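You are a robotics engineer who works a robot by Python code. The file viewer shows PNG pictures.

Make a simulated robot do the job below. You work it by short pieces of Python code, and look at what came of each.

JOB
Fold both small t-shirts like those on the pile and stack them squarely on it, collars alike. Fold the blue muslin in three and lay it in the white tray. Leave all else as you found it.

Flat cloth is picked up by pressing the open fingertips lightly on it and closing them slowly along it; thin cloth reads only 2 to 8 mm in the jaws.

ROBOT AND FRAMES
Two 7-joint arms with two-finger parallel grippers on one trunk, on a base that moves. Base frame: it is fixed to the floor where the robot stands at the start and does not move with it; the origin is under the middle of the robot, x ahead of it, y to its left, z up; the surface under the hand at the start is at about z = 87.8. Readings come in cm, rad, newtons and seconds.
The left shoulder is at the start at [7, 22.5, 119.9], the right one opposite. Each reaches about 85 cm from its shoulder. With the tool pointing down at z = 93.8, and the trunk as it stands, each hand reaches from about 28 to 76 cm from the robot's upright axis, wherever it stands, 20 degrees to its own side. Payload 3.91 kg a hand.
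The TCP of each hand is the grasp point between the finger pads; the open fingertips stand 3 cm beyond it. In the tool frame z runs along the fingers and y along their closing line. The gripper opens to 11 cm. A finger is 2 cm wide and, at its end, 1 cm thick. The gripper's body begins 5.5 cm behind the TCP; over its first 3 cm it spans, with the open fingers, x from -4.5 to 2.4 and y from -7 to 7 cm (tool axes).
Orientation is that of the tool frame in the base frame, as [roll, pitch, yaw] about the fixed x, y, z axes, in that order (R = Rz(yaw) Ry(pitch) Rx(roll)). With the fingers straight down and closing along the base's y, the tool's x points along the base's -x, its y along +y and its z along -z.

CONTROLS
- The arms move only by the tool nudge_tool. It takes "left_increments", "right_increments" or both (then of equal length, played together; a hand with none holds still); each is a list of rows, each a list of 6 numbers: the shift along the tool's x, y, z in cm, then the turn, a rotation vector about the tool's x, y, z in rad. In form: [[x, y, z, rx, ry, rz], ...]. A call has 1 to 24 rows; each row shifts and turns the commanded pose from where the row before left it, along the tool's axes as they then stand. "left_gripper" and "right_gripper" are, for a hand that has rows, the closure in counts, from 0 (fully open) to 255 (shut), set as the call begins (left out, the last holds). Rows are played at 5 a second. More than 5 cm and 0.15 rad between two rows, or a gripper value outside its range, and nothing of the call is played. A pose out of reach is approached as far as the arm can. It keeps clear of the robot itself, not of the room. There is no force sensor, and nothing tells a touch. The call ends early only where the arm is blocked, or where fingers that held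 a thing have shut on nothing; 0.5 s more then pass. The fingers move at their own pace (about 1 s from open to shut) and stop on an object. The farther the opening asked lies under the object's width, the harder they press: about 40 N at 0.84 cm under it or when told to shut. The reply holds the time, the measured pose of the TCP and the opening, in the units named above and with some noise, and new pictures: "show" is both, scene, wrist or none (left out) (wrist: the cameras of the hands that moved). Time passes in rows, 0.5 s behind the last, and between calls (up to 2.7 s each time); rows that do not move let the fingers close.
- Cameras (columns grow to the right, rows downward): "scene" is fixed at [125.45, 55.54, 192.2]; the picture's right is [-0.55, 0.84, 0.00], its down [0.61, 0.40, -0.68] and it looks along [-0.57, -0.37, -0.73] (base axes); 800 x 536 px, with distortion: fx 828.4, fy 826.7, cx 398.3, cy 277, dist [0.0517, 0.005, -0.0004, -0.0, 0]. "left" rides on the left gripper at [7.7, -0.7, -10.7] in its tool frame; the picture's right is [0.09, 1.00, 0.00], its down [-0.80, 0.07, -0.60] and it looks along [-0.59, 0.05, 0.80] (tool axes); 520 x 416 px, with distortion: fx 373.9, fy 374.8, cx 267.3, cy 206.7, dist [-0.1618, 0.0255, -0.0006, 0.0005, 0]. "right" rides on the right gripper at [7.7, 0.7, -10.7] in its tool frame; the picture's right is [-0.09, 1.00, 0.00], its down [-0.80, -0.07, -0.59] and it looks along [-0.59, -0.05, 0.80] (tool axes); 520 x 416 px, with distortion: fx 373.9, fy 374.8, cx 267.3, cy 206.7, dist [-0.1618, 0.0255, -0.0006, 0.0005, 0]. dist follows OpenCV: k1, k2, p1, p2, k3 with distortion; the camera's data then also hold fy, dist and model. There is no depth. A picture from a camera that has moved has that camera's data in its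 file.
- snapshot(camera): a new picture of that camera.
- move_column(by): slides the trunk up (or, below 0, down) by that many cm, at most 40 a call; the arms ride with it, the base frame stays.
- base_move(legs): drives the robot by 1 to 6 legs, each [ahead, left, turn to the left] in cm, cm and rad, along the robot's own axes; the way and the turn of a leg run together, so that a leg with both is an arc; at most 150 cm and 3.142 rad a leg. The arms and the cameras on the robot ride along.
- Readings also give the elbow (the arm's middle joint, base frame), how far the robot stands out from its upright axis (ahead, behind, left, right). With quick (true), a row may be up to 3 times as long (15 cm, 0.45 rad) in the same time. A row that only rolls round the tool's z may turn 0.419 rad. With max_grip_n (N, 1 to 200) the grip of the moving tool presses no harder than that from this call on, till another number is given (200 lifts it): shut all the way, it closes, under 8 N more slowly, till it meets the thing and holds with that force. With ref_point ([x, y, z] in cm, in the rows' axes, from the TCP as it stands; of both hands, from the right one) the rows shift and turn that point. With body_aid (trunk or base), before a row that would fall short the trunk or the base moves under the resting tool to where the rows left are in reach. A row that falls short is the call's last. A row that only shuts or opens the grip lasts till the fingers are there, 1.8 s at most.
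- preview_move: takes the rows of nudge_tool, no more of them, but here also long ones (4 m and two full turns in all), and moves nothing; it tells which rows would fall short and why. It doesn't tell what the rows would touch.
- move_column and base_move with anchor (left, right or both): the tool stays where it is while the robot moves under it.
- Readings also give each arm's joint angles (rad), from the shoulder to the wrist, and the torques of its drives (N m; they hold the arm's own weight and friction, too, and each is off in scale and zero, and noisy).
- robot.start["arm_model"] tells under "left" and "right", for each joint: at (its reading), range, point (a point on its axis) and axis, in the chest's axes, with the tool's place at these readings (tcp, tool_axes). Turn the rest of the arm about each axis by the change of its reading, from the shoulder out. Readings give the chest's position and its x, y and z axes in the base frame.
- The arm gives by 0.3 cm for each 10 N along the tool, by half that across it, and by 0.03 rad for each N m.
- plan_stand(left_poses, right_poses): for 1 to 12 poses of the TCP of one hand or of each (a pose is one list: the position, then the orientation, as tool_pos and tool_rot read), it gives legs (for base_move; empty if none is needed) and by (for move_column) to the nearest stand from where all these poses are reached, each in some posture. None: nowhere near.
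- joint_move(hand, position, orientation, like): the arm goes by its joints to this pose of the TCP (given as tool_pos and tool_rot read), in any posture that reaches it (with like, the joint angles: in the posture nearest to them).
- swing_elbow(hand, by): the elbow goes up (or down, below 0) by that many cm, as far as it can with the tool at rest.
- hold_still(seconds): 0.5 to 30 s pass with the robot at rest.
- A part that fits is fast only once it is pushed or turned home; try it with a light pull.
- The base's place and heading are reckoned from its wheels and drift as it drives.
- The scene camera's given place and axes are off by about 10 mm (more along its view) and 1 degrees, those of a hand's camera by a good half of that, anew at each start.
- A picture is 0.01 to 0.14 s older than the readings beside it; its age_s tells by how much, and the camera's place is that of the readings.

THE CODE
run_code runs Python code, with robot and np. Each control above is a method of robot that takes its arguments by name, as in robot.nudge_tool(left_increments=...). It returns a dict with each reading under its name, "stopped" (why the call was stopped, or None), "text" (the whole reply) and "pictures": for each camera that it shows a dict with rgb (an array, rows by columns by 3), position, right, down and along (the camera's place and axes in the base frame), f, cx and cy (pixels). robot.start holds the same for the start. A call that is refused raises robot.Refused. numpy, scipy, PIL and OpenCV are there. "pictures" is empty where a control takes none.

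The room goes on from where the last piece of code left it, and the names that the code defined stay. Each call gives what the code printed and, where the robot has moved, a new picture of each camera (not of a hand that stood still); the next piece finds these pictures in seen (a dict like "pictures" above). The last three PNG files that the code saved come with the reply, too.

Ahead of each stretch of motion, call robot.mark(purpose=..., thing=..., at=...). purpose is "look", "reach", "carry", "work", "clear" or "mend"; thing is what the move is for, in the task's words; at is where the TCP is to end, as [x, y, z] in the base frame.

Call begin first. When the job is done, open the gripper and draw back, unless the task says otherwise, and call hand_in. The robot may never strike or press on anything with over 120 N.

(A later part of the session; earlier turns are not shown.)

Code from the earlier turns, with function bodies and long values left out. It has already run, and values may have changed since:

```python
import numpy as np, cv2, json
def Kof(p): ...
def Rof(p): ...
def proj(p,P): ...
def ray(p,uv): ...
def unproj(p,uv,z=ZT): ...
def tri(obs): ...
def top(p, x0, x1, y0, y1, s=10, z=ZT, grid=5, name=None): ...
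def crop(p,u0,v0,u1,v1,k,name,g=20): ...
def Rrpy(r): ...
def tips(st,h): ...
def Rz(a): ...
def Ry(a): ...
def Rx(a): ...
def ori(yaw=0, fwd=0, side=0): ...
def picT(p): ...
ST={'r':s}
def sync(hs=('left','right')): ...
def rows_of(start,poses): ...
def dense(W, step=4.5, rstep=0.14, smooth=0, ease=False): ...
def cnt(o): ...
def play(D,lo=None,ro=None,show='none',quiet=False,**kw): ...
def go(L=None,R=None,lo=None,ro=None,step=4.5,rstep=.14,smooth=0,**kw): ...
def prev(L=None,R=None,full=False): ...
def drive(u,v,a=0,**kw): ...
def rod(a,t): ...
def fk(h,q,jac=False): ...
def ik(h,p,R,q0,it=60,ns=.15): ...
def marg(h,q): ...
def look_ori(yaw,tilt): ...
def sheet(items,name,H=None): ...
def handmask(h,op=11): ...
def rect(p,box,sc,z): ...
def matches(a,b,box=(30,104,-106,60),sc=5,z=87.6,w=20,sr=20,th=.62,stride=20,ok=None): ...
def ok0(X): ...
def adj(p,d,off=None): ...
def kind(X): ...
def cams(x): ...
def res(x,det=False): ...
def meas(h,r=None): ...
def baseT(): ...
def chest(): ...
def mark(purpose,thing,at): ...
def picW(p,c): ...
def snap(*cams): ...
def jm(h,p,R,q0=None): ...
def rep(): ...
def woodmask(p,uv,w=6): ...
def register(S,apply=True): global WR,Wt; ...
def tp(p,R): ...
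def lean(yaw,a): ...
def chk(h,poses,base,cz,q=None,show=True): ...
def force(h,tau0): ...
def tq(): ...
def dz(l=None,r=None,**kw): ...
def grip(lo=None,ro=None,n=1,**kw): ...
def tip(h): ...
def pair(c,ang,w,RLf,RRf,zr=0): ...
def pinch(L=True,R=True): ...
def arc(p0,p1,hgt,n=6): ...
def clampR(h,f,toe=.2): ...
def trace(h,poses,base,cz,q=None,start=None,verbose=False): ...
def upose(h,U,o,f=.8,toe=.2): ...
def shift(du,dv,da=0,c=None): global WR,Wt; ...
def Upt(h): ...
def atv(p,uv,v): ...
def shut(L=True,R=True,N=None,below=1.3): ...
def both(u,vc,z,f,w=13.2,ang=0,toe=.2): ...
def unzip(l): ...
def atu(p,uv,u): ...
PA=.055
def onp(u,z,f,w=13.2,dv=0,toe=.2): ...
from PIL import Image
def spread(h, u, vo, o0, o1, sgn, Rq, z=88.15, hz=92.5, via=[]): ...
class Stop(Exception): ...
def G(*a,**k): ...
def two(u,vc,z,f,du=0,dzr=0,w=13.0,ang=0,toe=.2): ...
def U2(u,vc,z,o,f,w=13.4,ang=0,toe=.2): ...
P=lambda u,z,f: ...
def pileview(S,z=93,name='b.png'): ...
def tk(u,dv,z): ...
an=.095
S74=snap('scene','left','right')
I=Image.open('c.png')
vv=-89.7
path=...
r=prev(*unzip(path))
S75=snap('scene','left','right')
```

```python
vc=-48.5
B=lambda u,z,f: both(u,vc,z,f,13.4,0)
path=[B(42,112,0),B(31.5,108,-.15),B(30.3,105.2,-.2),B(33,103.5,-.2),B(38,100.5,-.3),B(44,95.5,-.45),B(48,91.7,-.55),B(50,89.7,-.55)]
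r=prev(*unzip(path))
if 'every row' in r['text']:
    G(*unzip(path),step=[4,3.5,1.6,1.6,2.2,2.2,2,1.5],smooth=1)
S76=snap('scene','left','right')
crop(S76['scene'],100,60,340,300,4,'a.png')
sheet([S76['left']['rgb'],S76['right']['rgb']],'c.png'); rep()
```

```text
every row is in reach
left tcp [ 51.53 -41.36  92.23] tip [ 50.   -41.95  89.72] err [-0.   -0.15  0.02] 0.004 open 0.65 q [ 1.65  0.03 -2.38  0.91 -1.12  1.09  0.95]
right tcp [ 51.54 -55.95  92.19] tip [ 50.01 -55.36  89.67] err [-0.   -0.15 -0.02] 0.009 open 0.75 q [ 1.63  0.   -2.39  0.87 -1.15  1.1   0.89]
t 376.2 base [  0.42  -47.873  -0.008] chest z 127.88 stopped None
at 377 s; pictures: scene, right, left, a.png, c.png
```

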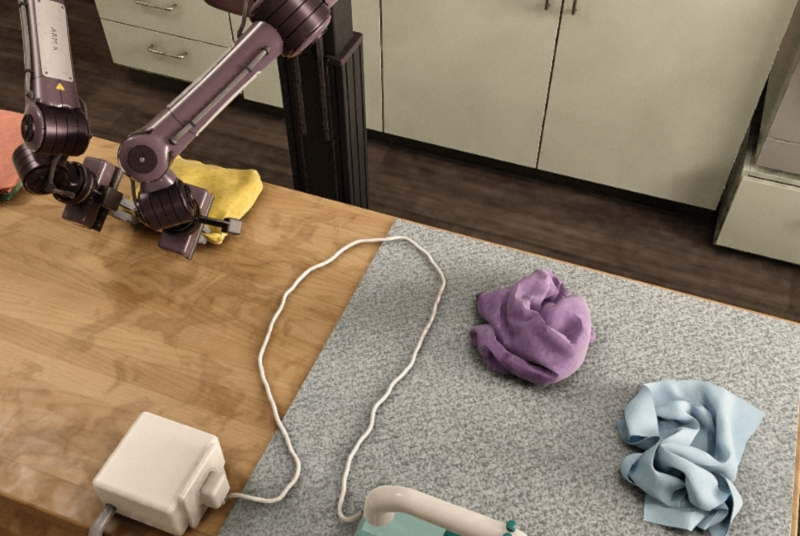

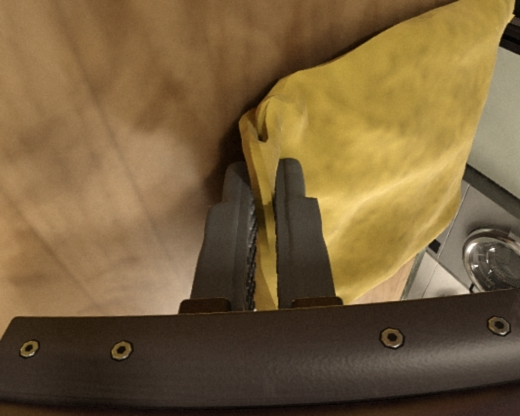

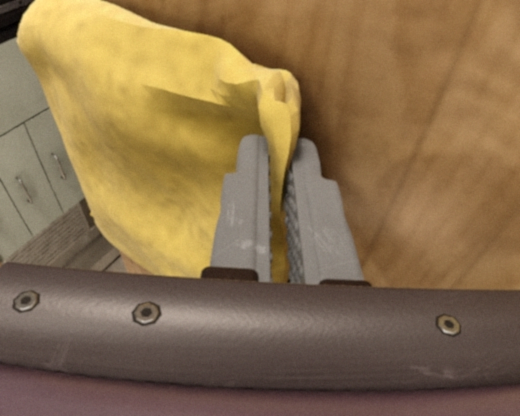

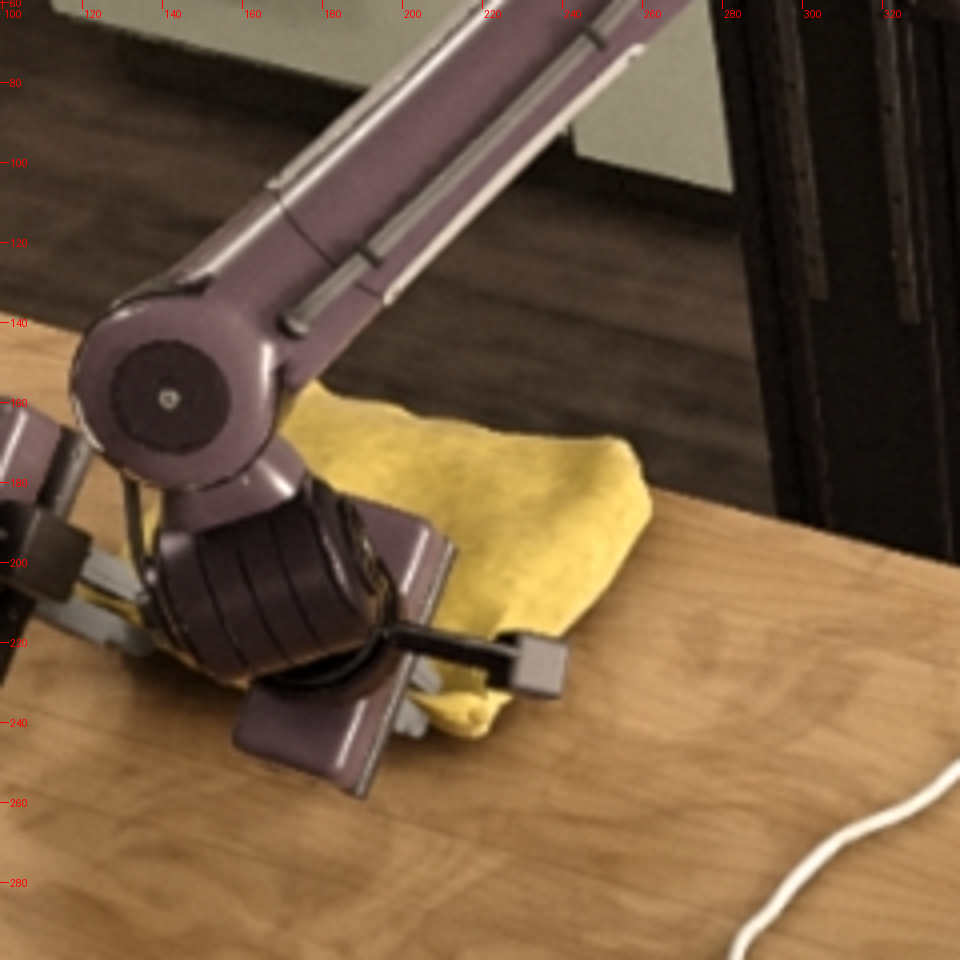

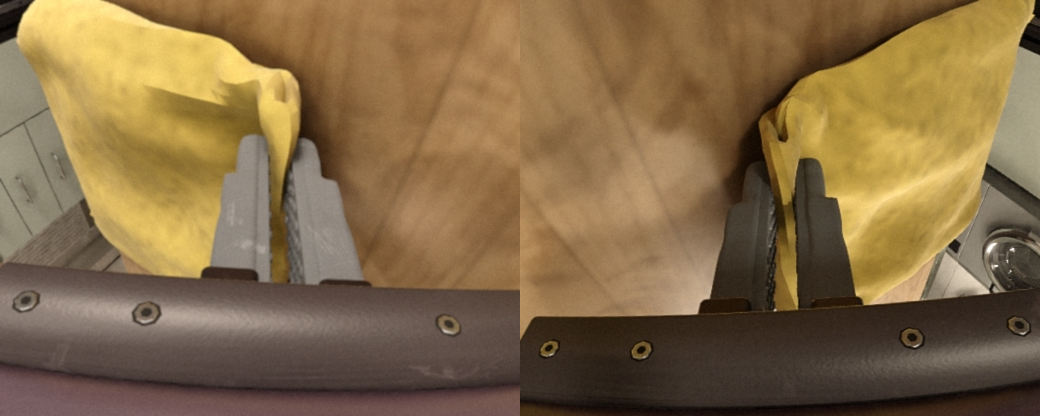

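```python
a_=B(50.3,90.3,-.5)
play({'left':[a_[0]]*2,'right':[a_[1]]*2},3.6,3.6,quiet=True,max_grip_n=200)
mark('mend','yellow t-shirt: reach for the hem',(31,-41,100))
path=[B(52.5,94.5,-.35),B(46,99,-.15),B(33,98,.1)]
r=prev(*unzip(path))
if 'every row' in r['text']: G(*unzip(path),step=[2.5,4,4],smooth=1)
S77=snap('scene','left','right')
def three(S,u0,u1,v0,v1,z,s=14,name='b.png',cams=('scene','left','right')):
    for c in cams: top(S[c],u0,u1,v0,v1,s=s,z=z,name=f'_{c}.png')
    sheet([f'_{c}.png' for c in cams],name)
def hands(S,name='c.png'):
    Image.fromarray(np.hstack([S['left']['rgb'],S['right']['rgb']])).resize((1560,624),Image.LANCZOS).save(name)
three(S77,22,58,-65,-31,89.3); hands(S77); crop(S77['scene'],100,60,340,300,4,'a.png')
```

```text
every row is in reach
at 383 s; pictures: scene, right, left, b.png, c.png, a.png
```

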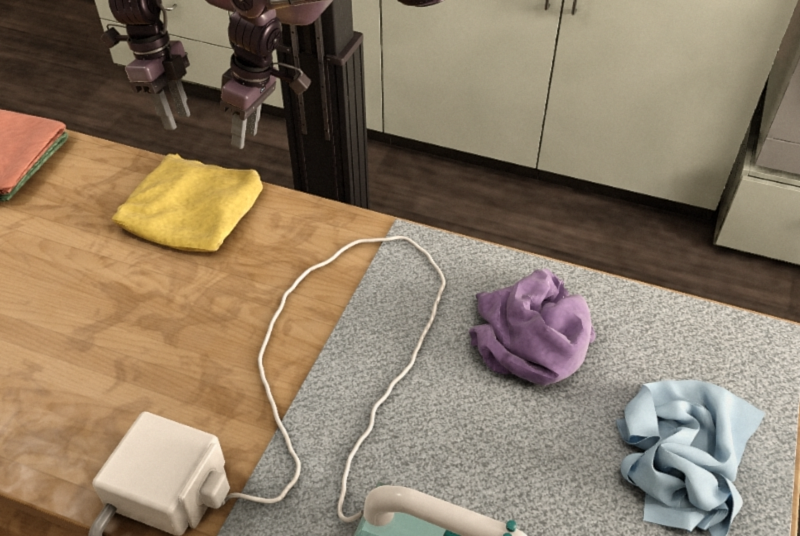

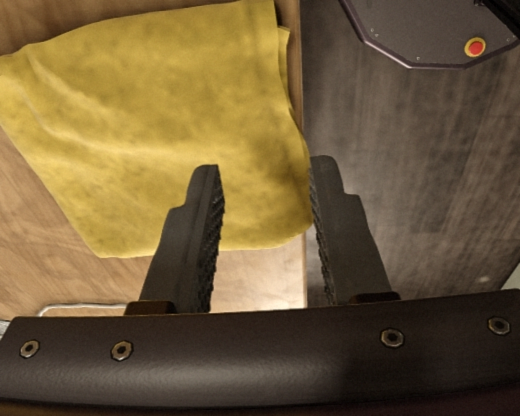

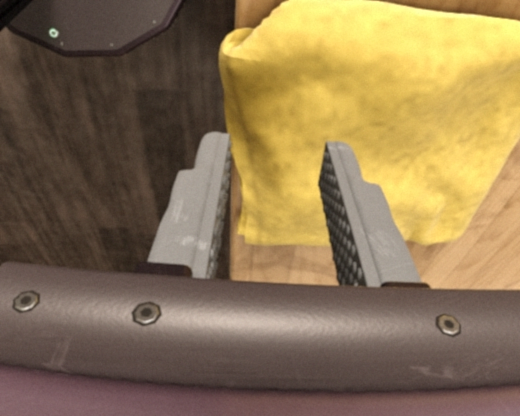

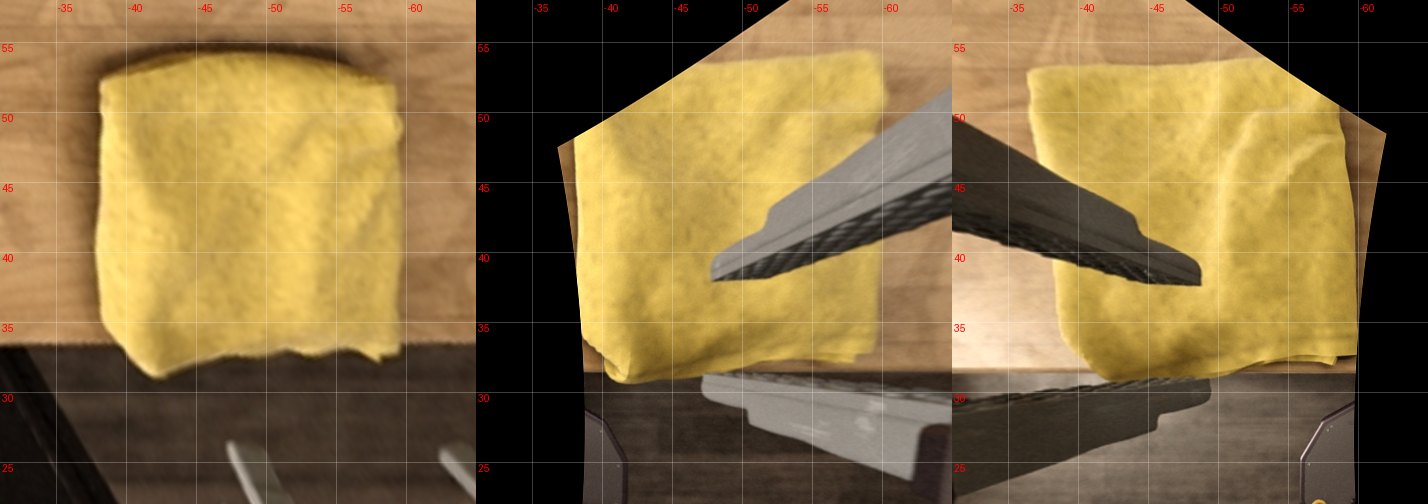

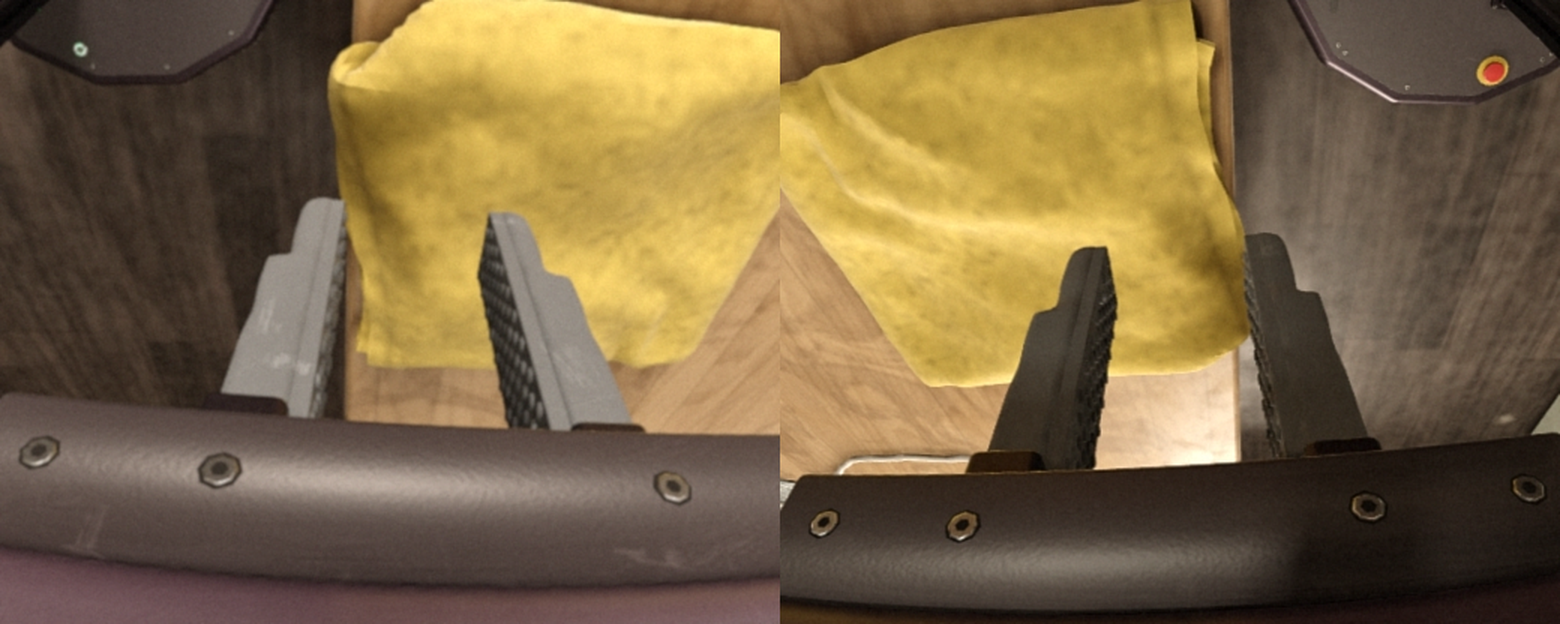

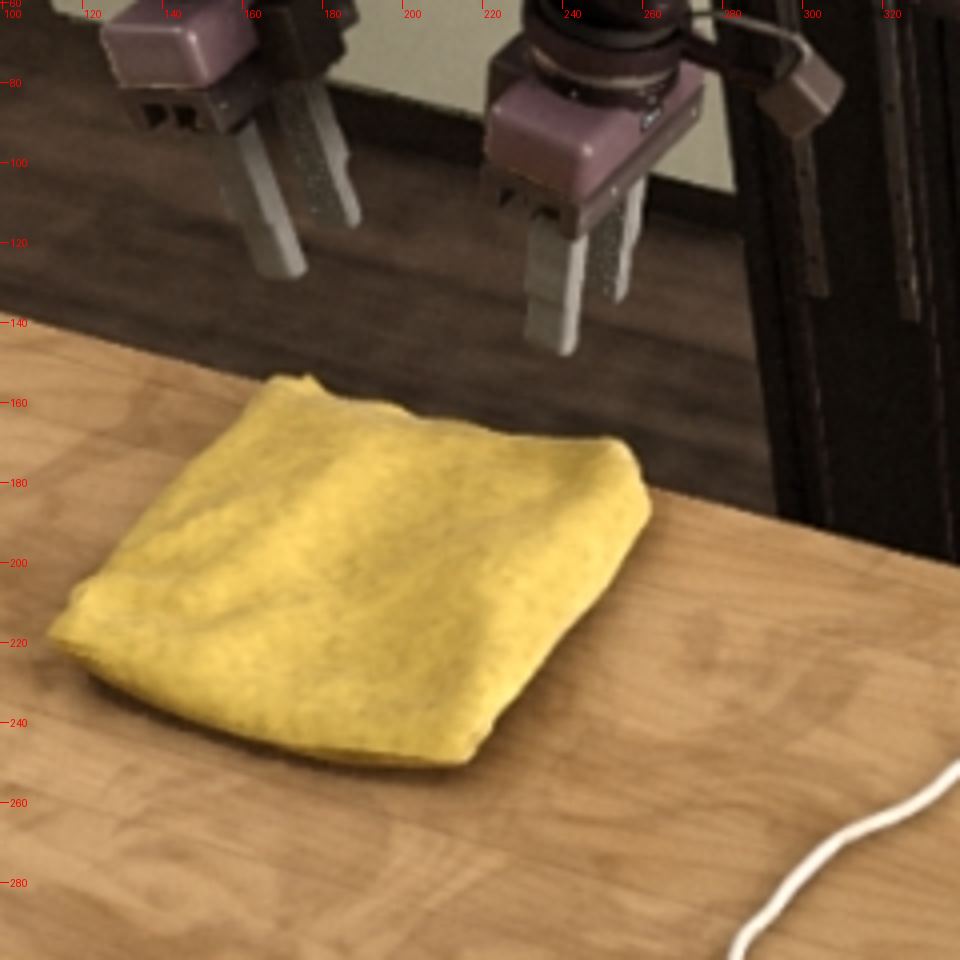

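```python
def UU(ul,ur,z,o,f,vl=-42.3,vr=-56.5): return upose('left',(ul,vl,z),o,f) if f>0.01 else tp((ul-o/2,vl,z),clampR('left',f)), upose('right',(ur,vr,z),o,f) if f>0.01 else tp((ur-o/2,vr,z),clampR('right',f))
p0=[UU(34.6,36,92,2,0),UU(34.6,36,88.7,2,0)]
p1=[UU(32.1,32.1,88.7,2,0)]
p2=[UU(32.1,32.1,91,2,0),UU(32.1,32.1,91.2,5.5,.2),UU(32.1,32.1,89,5.5,.4)]
r=prev(*unzip(p0+p1+p2))
if 'every row' in r['text']:
    G(*unzip(p0),2,2,step=[3,1.7]); rep()
    G(*unzip(p1),step=1.2)
    G(*unzip(p2[:1])); G(*unzip(p2[1:]),5.5,5.5,step=1.5)
S78=snap('scene','left','right')
hands(S78); crop(S78['scene'],120,80,320,260,5,'a.png'); rep()
```

```text
every row is in reach
left tcp [ 33.65 -41.86  91.64] tip [ 33.66 -42.46  88.7 ] err [ 0.05 -0.16 -0.  ] 0.005 open 1.94 q [ 1.71  0.58 -2.13  2.18 -0.9  -0.16  1.51]
right tcp [ 34.88 -57.26  91.67] tip [ 34.89 -56.66  88.73] err [-0.12 -0.17  0.03] 0.007 open 1.97 q [ 1.7   0.66 -2.12  2.16 -0.92 -0.14  1.39]
t 384.9 base [  0.42  -47.873  -0.008] chest z 128.0 stopped None
left tcp [ 28.47 -41.89  90.64] tip [ 29.6  -42.48  87.93] err [ 0.04 -0.18  0.  ] 0.004 open 5.44 q [ 1.62  0.38 -2.24  2.41 -0.97 -0.88  1.8 ]
right tcp [ 28.39 -57.23  90.67] tip [ 29.53 -56.63  87.96] err [-0.04 -0.13  0.03] 0.003 open 5.47 q [ 1.54  0.62 -2.22  2.45 -0.88 -0.92  1.49]
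t 388.9 base [  0.42  -47.873  -0.008] chest z 127.95 stopped None
at 389 s; pictures: scene, right, left, c.png, a.png
```

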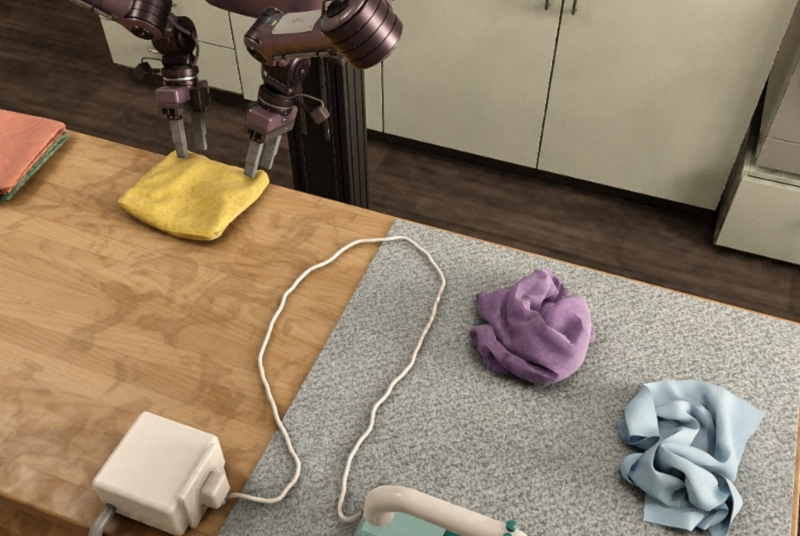

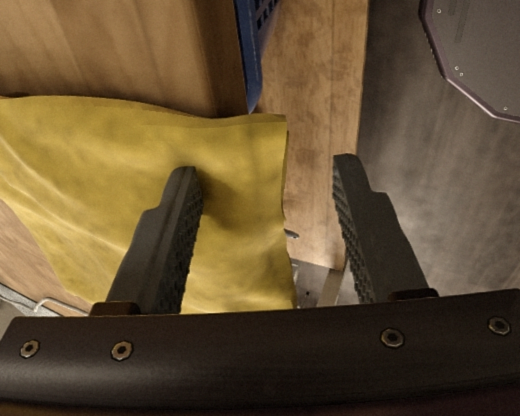

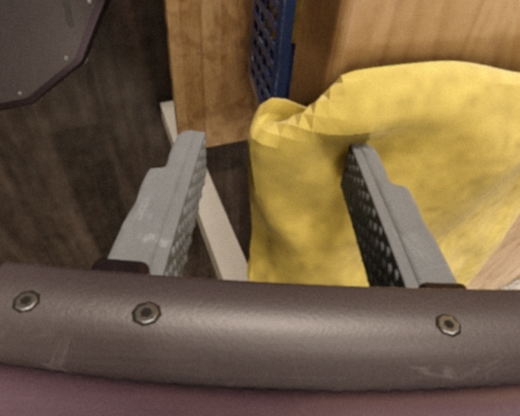

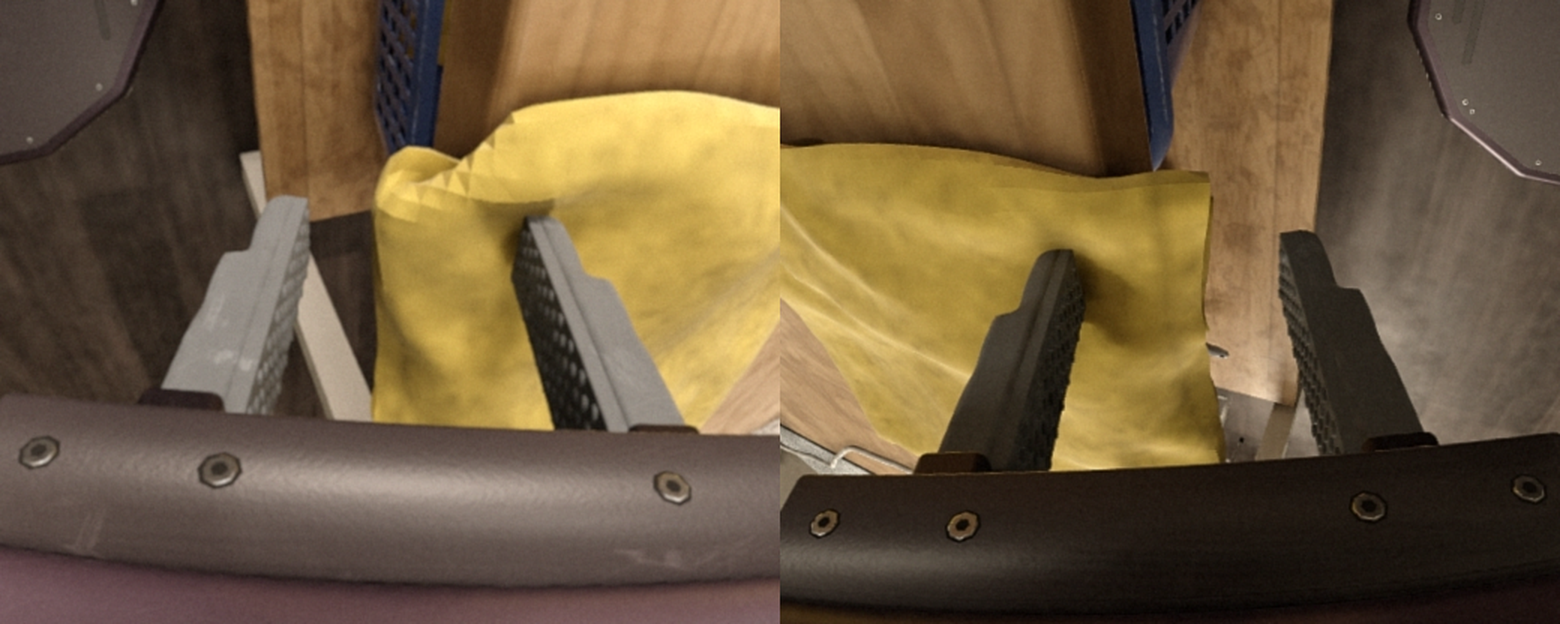

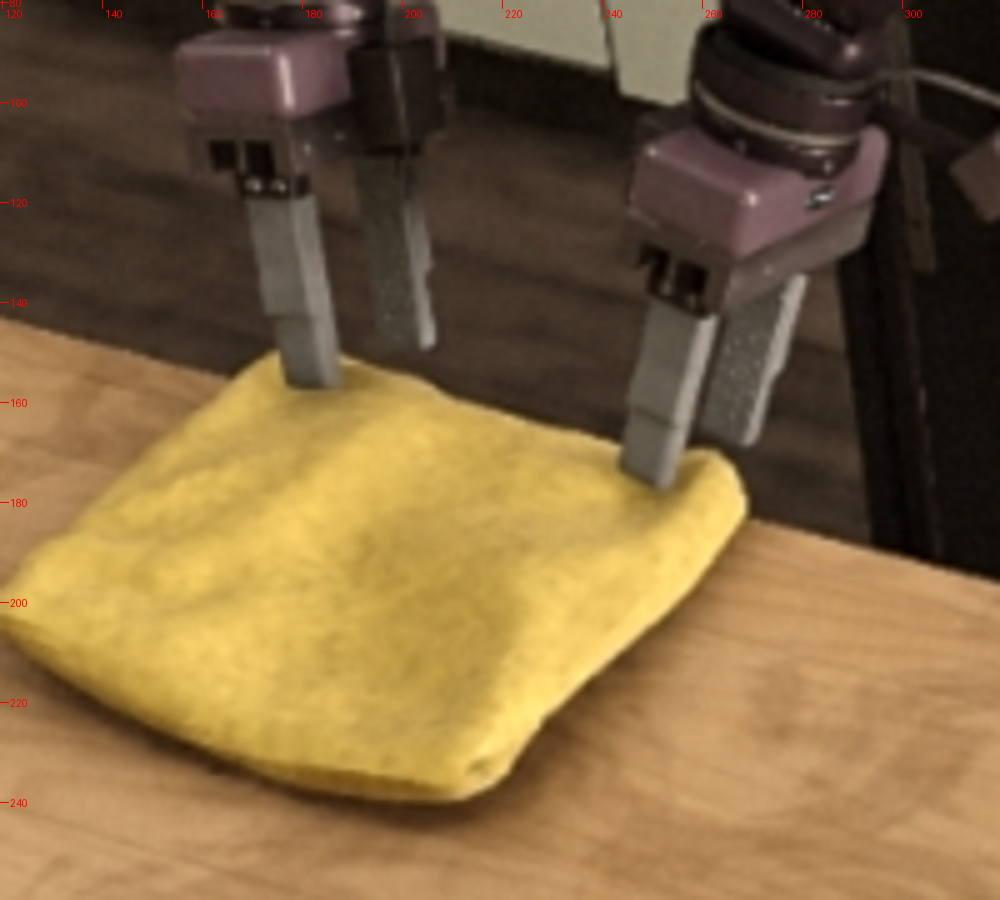

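```python
G(*unzip([UU(31.7,31.7,89.0,1.8,.4)]),1.8,1.8,step=.9)
shut(N=25,below=1.2)
mark('mend','yellow t-shirt: open the half fold',(42,-42,108))
B=lambda u,z,f: both(u,-49.4,z,f,14.2,0)
path=[B(31.3,92,.35),B(33.5,98,.25),B(37.5,103,.15)]
r=prev(*unzip(path))
if 'every row' in r['text']: G(*unzip(path),step=2.5,smooth=1)
S79=snap('scene','left','right')
hands(S79); crop(S79['scene'],100,20,340,280,4,'a.png'); rep()
```

```text
left tcp [ 29.71 -41.8   91.38] tip [ 30.86 -42.4   88.67] err [-0.01 -0.1   0.02] 0.002 open 0.31 q [ 1.65  0.42 -2.23  2.41 -0.95 -0.84  1.76]
right tcp [ 29.68 -57.22  91.45] tip [ 30.83 -56.62  88.74] err [-0.05 -0.12  0.09] 0.002 open 0.0 q [ 1.57  0.64 -2.19  2.44 -0.9  -0.87  1.49]
t 392.0 base [  0.42  -47.873  -0.008] chest z 127.94 stopped None
every row is in reach
left tcp [ 37.03 -41.88 105.98] tip [ 37.48 -42.48 103.08] err [-0.03 -0.17  0.07] 0.006 open 0.34 q [ 2.01  0.68 -1.86  2.33 -1.14  0.06  1.64]
right tcp [ 37.01 -57.18 105.99] tip [ 37.46 -56.59 103.08] err [-0.05 -0.08  0.08] 0.006 open 0.0 q [ 1.95  0.77 -1.81  2.34 -1.2   0.06  1.56]
t 393.9 base [  0.42  -47.873  -0.008] chest z 127.91 stopped None
at 395 s; pictures: scene, right, left, c.png, a.png
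```

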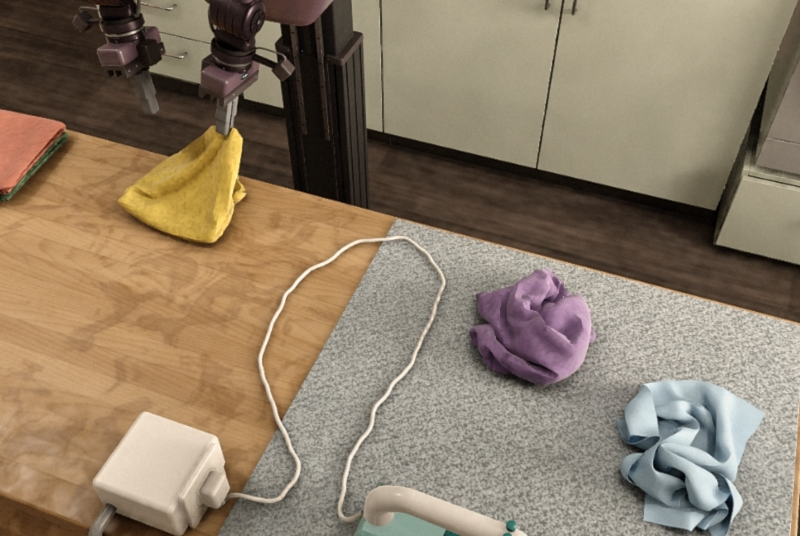

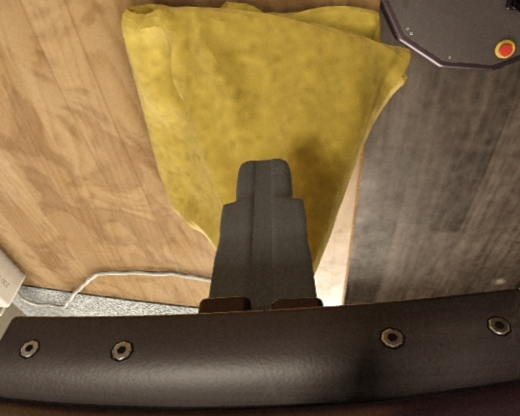

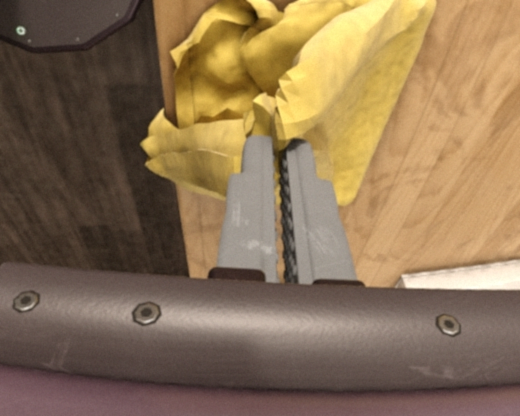

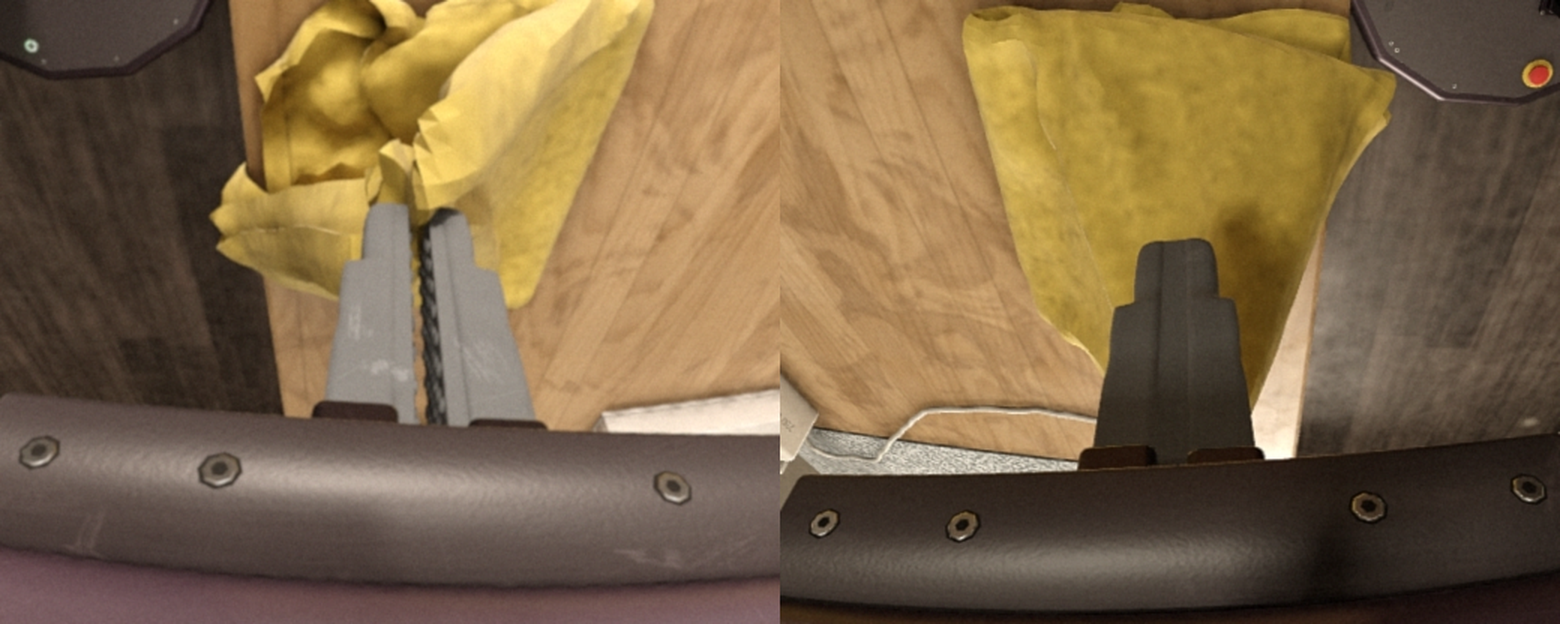

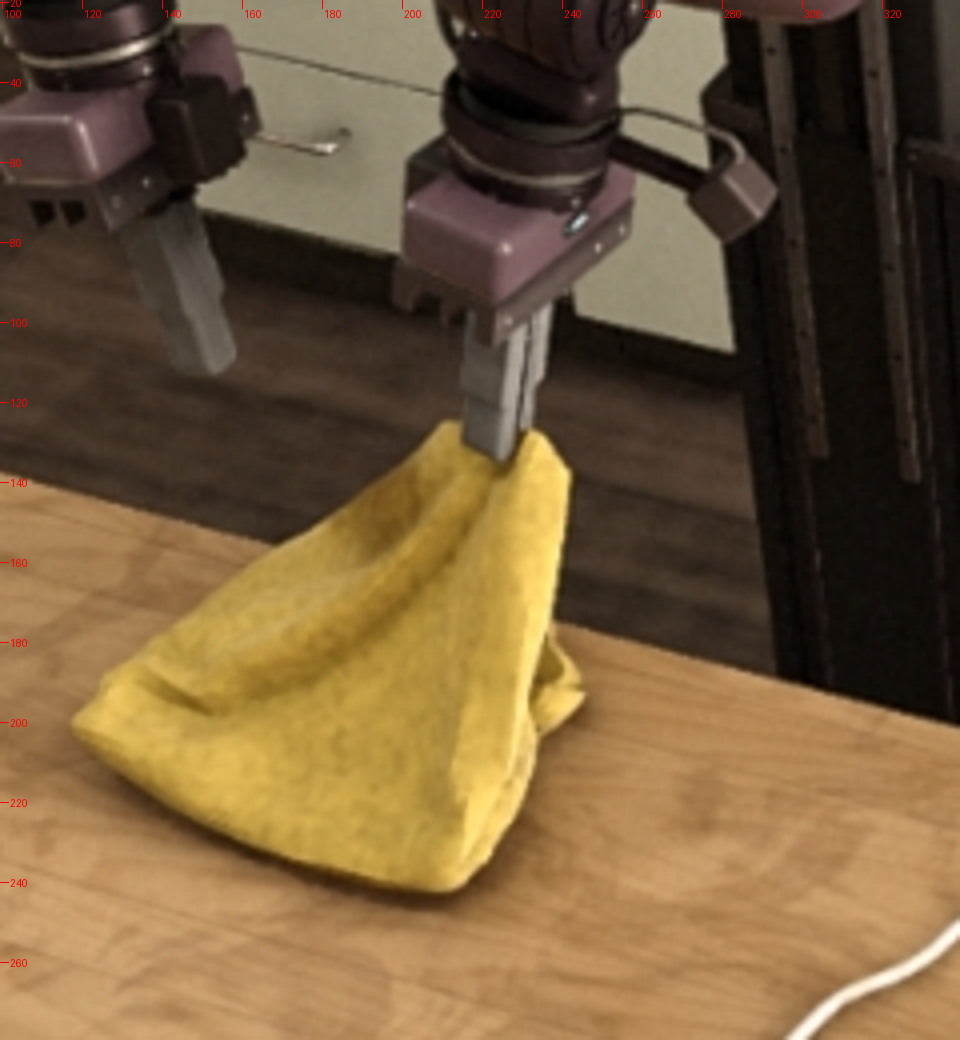

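```python
crop(S79['left'],120,60,300,220,6,'a.png',10); crop(S79['right'],280,0,440,160,6,'b.png',10)
for a,b in [((141,145),(410,51)),((146,166),(410,51)),((141,145),(406,78)),((146,166),(406,78)),((163,110),(406,78))]:
    print(a,b,tri([(S79['left'],a),(S79['right'],b)]))
```

```text
(141, 145) (410, 51) (array([ 28.83910716, -54.66446905,  86.39153427]), [0.07872259254282182, 0.07872259254281842])
(146, 166) (410, 51) (array([ 29.28627854, -55.54650878,  88.3246932 ]), [0.11013002015066714, 0.11013002015067506])
(141, 145) (406, 78) (array([ 29.19354422, -53.30189649,  88.11204505]), [0.09353575234353892, 0.09353575234353727])
(146, 166) (406, 78) (array([ 29.59152409, -54.22245791,  89.82016933]), [0.12215025652047269, 0.12215025652047305])
(163, 110) (406, 78) (array([ 29.88121872, -51.87166514,  85.4191273 ]), [1.3384520986484834, 1.338452098648491])
at 395 s; pictures: a.png, b.png
```

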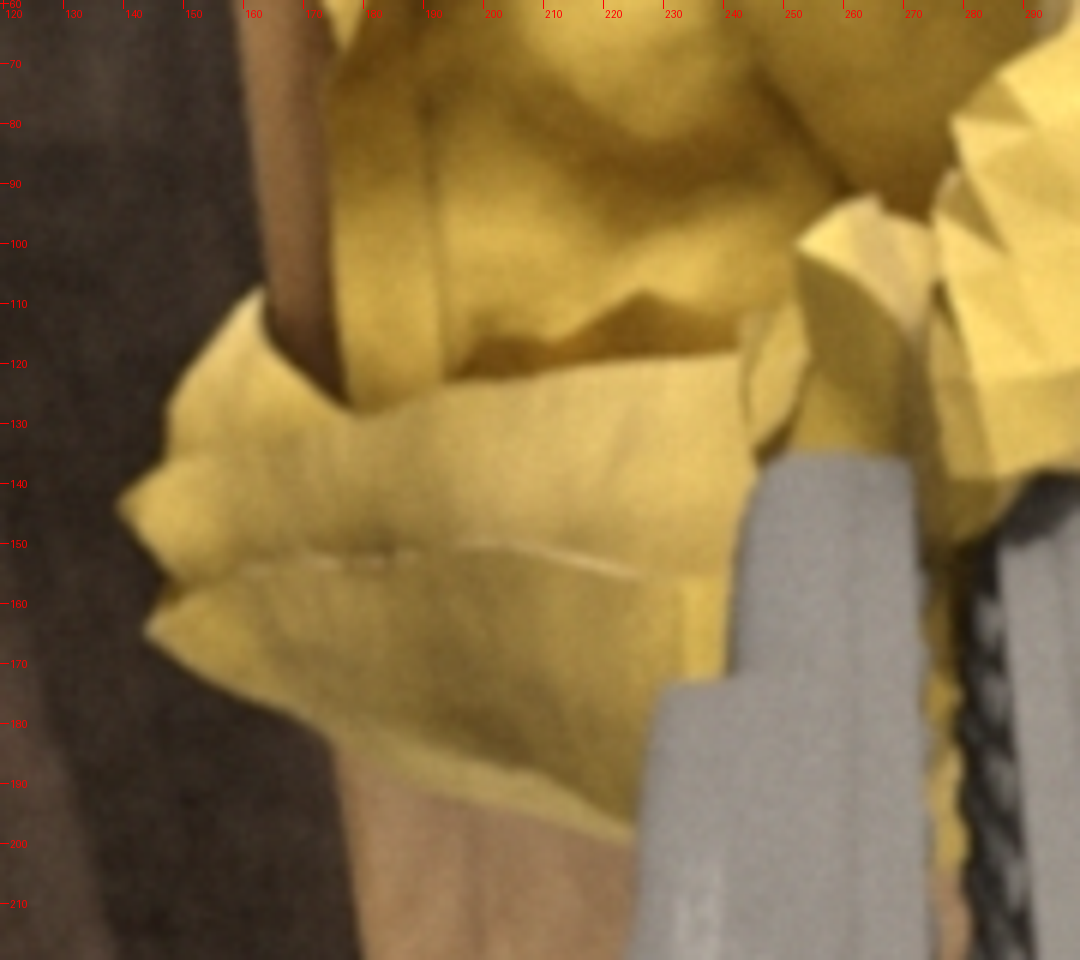

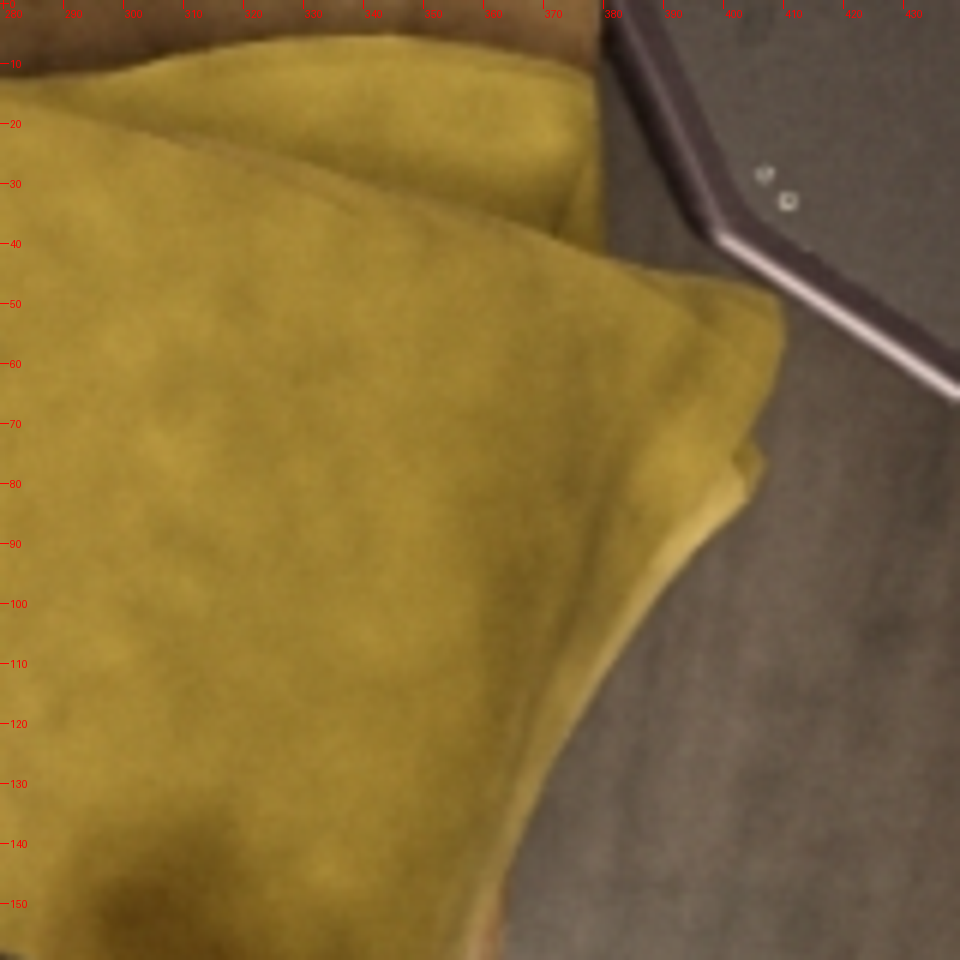

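```python
mark('mend','yellow t-shirt right hem corner',(28,-57,90))
drive(-14,-48.5,0,anchor='both')
Lw=[tp((33.5,-42.4,97),clampR('left',.3)),tp((31,-42.4,92),clampR('left',.45)),tp((30.3,-42.4,90.5),clampR('left',.5))]
Rw=[upose('right',(32,-56.6,96),6.5,.4),upose('right',(31.5,-56.6,92),6.5,.7),upose('right',(32,-56.6,90.2),6.5,.95)]
r=prev(Lw,Rw)
if 'every row' in r['text']: G(Lw,Rw,None,6.5,step=3,smooth=1,max_grip_n=30)
S80=snap('scene','left','right')
hands(S80); crop(S80['scene'],120,80,320,260,5,'a.png'); rep()
```

```text
left tcp [ 37.15 -41.67 105.9 ] tip [ 37.6  -42.26 102.99] err [0. 0. 0.] 0.0 open 0.34 q [ 1.94  0.55 -1.93  1.79 -1.1   0.19  1.26]
right tcp [ 37.19 -56.93 105.91] tip [ 37.64 -56.34 103.  ] err [0. 0. 0.] 0.0 open 0.0 q [ 1.92  0.59 -1.89  1.79 -1.14  0.18  1.21]
t 398.3 base [-13.901 -48.672   0.004] chest z 127.92 stopped None
every row is in reach
left tcp [ 28.85 -41.7   93.11] tip [ 30.26 -42.29  90.53] err [-0.04  0.1   0.03] 0.005 open 0.34 q [ 1.7   0.6  -2.15  2.15 -0.78 -0.64  1.3 ]
right tcp [ 27.71 -57.22  89.23] tip [ 30.09 -56.63  87.51] err [-0.01 -0.02 -0.04] 0.006 open 6.56 q [ 1.32  0.62 -2.52  2.11  0.93 -1.11 -0.17]
t 401.2 base [-13.889 -48.664   0.002] chest z 127.97 stopped None
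at 401 s; pictures: scene, right, left, c.png, a.png
```

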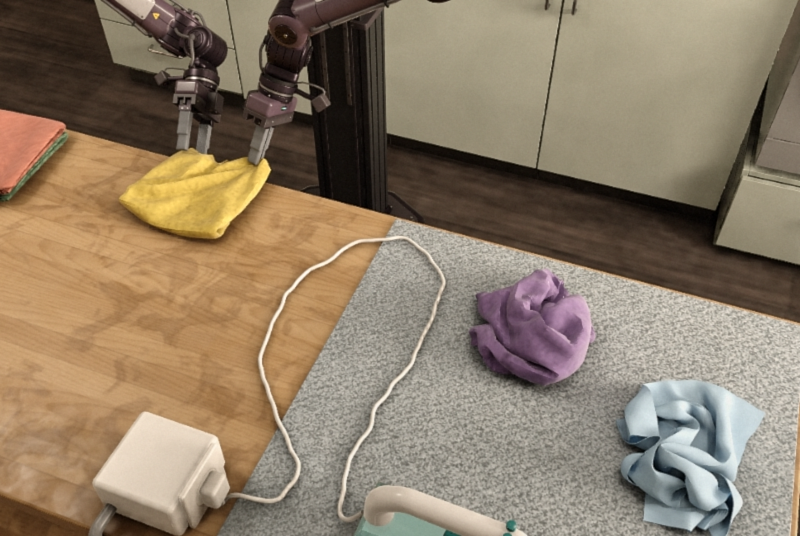

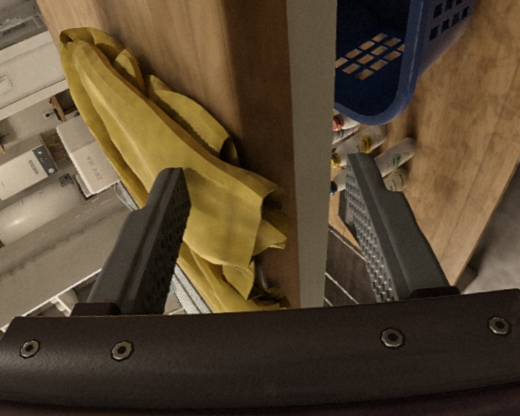

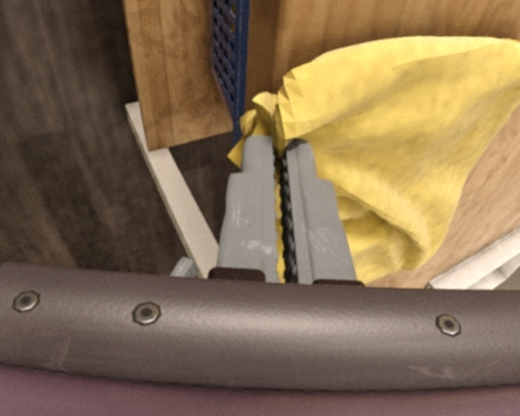

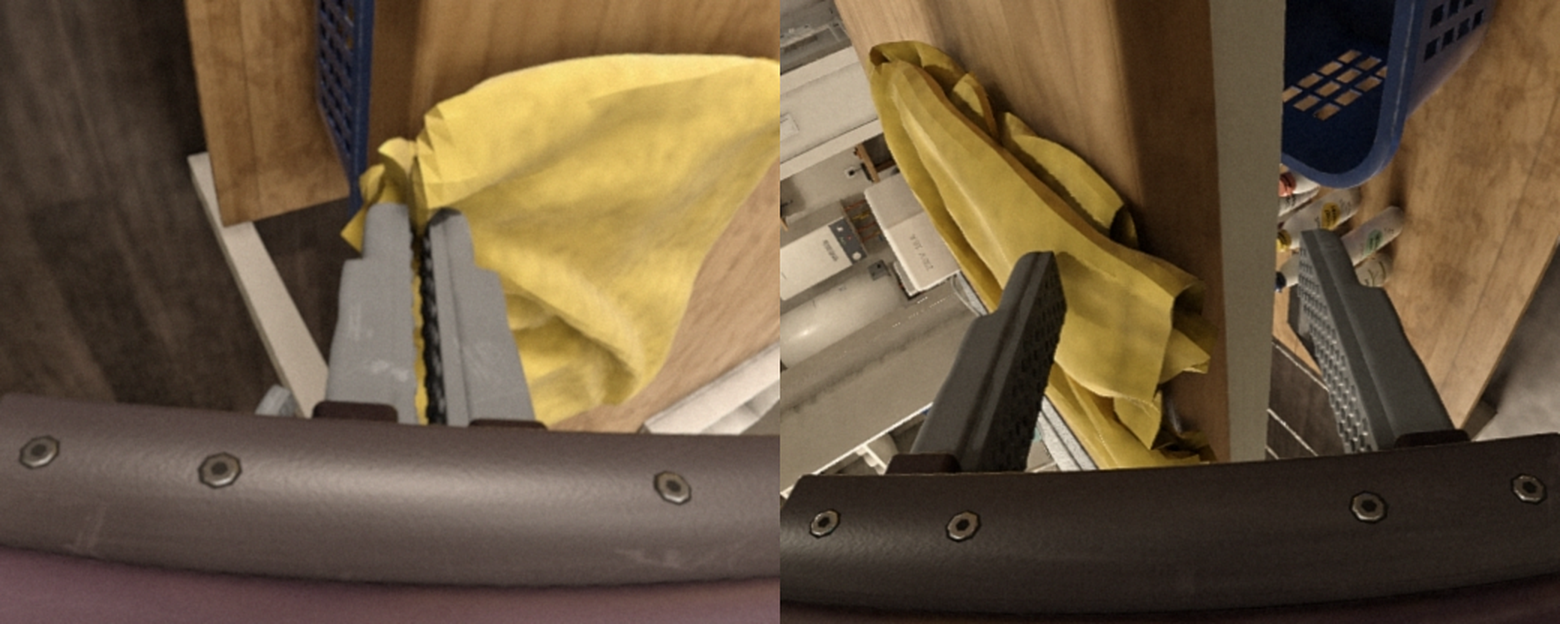

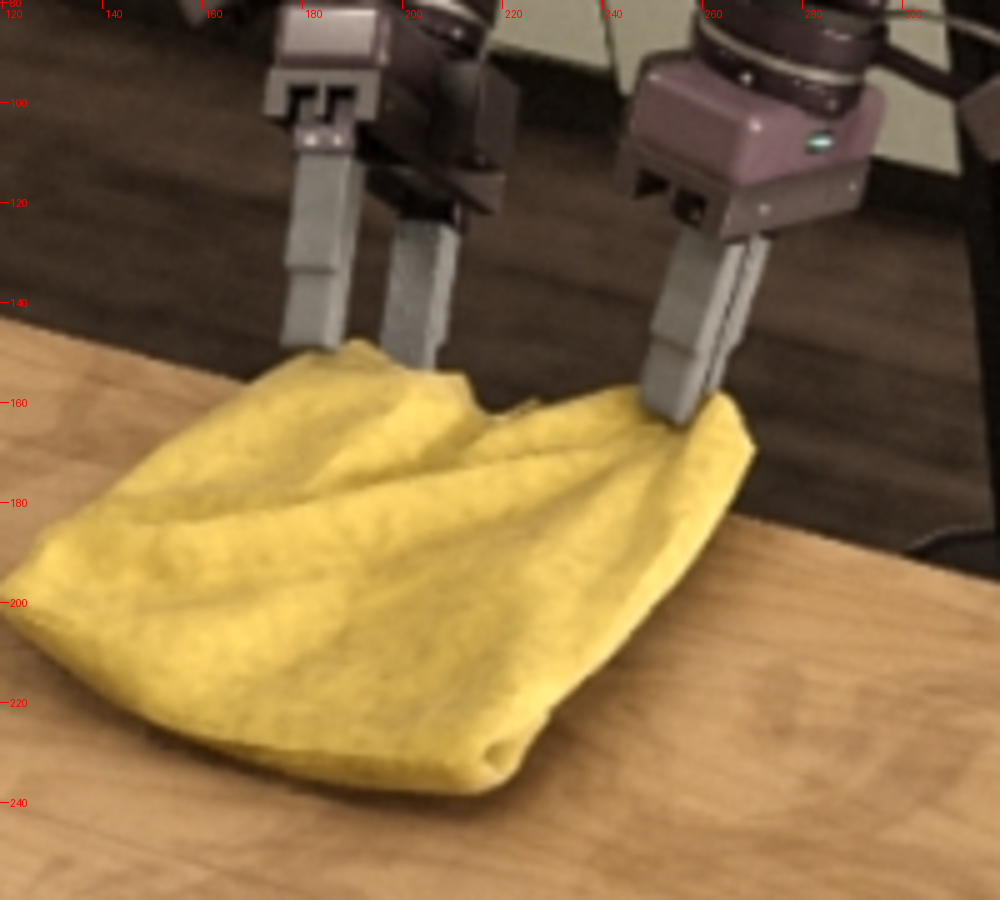

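```python
print(tri([(S80['right'],(263,195)),(S80['scene'],(190,148))]),tri([(S80['right'],(252,266)),(S80['scene'],(212,155))]))
for z in (87.3,88,88.7): print(z,unproj(S80['right'],np.array([(263,195),(280,186),(252,266)],float),z).round(1).tolist())
```

```text
(array([ 28.86707587, -57.25531719,  88.34674525]), [0.02799179124134738, 0.027991791241366637]) (array([ 29.83107765, -51.79732931,  88.95285296]), [0.010975266720513072, 0.010975266720497943])
87.3 [[30.6, -55.2, 87.3], [29.2, -56.8, 87.3], [33.3, -46.1, 87.3]]
88 [[29.4, -56.5, 88.0], [28.2, -58.0, 88.0], [31.8, -48.5, 88.0]]
88.7 [[28.3, -57.9, 88.7], [27.2, -59.2, 88.7], [30.4, -50.9, 88.7]]
at 401 s; pictures: none, as the robot has not moved
```

```python
G(R=[upose('right',(31.9,-55.9,89.7),2.4,.95)],ro=2.4,step=1.1)
shut(L=False,N=25,below=1.2)
S81=snap('scene','left','right')
hands(S81); crop(S81['scene'],120,80,320,260,5,'a.png')
qL=np.array(ST['r']['left_joint angles']); qR=np.array(ST['r']['right_joint angles'])
B=lambda u,z,f: both(u,-49.1,z,f,13.6,0)
p1=[B(31,92,.55),B(33.5,98,.4),B(38,104,.3),B(44,106.5,.2)]
p2=[B(60,105,0),B(66,99.5,-.05),B(69,93,-.1),B(70,89,-.1),B(73,88.7,0)]
Lp,Rp=unzip(p1);a_=trace('left',Lp,(-13.9,-48.7,0),127.9,q=qL);b_=trace('right',Rp,(-13.9,-48.7,0),127.9,q=qR)
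Lp,Rp=unzip(p2);trace('left',Lp,(8,-48.7,0),127.9,q=a_);trace('right',Rp,(8,-48.7,0),127.9,q=b_)
```

```text
left tcp [ 28.87 -41.76  93.14] tip [ 30.28 -42.34  90.56] err [-0.02  0.04  0.06] 0.005 open 0.34 q [ 1.7   0.6  -2.15  2.16 -0.79 -0.64  1.31]
right tcp [ 28.82 -56.47  90.41] tip [ 31.22 -55.88  88.71] err [ 0.01  0.03 -0.02] 0.003 open 0.31 q [ 1.28  0.67 -2.4   2.12  0.83 -1.1  -0.19]
t 405.3 base [-13.886 -48.655   0.002] chest z 127.87 stopped None
left 0.35(j4) 0.40(j5) 0.32(j5) 0.31(j5)
right 0.35(j5) 0.11(j5) 0.15(j5) 0.22(j5)
left 0.29(j5) 0.38(j5) 0.36(j3) 0.30(j3) 0.31(j3)
right 0.24(j5) 0.36(j5) 0.37(j3) 0.31(j3) 0.32(j3)
at 405 s; pictures: scene, right, c.png, a.png
```

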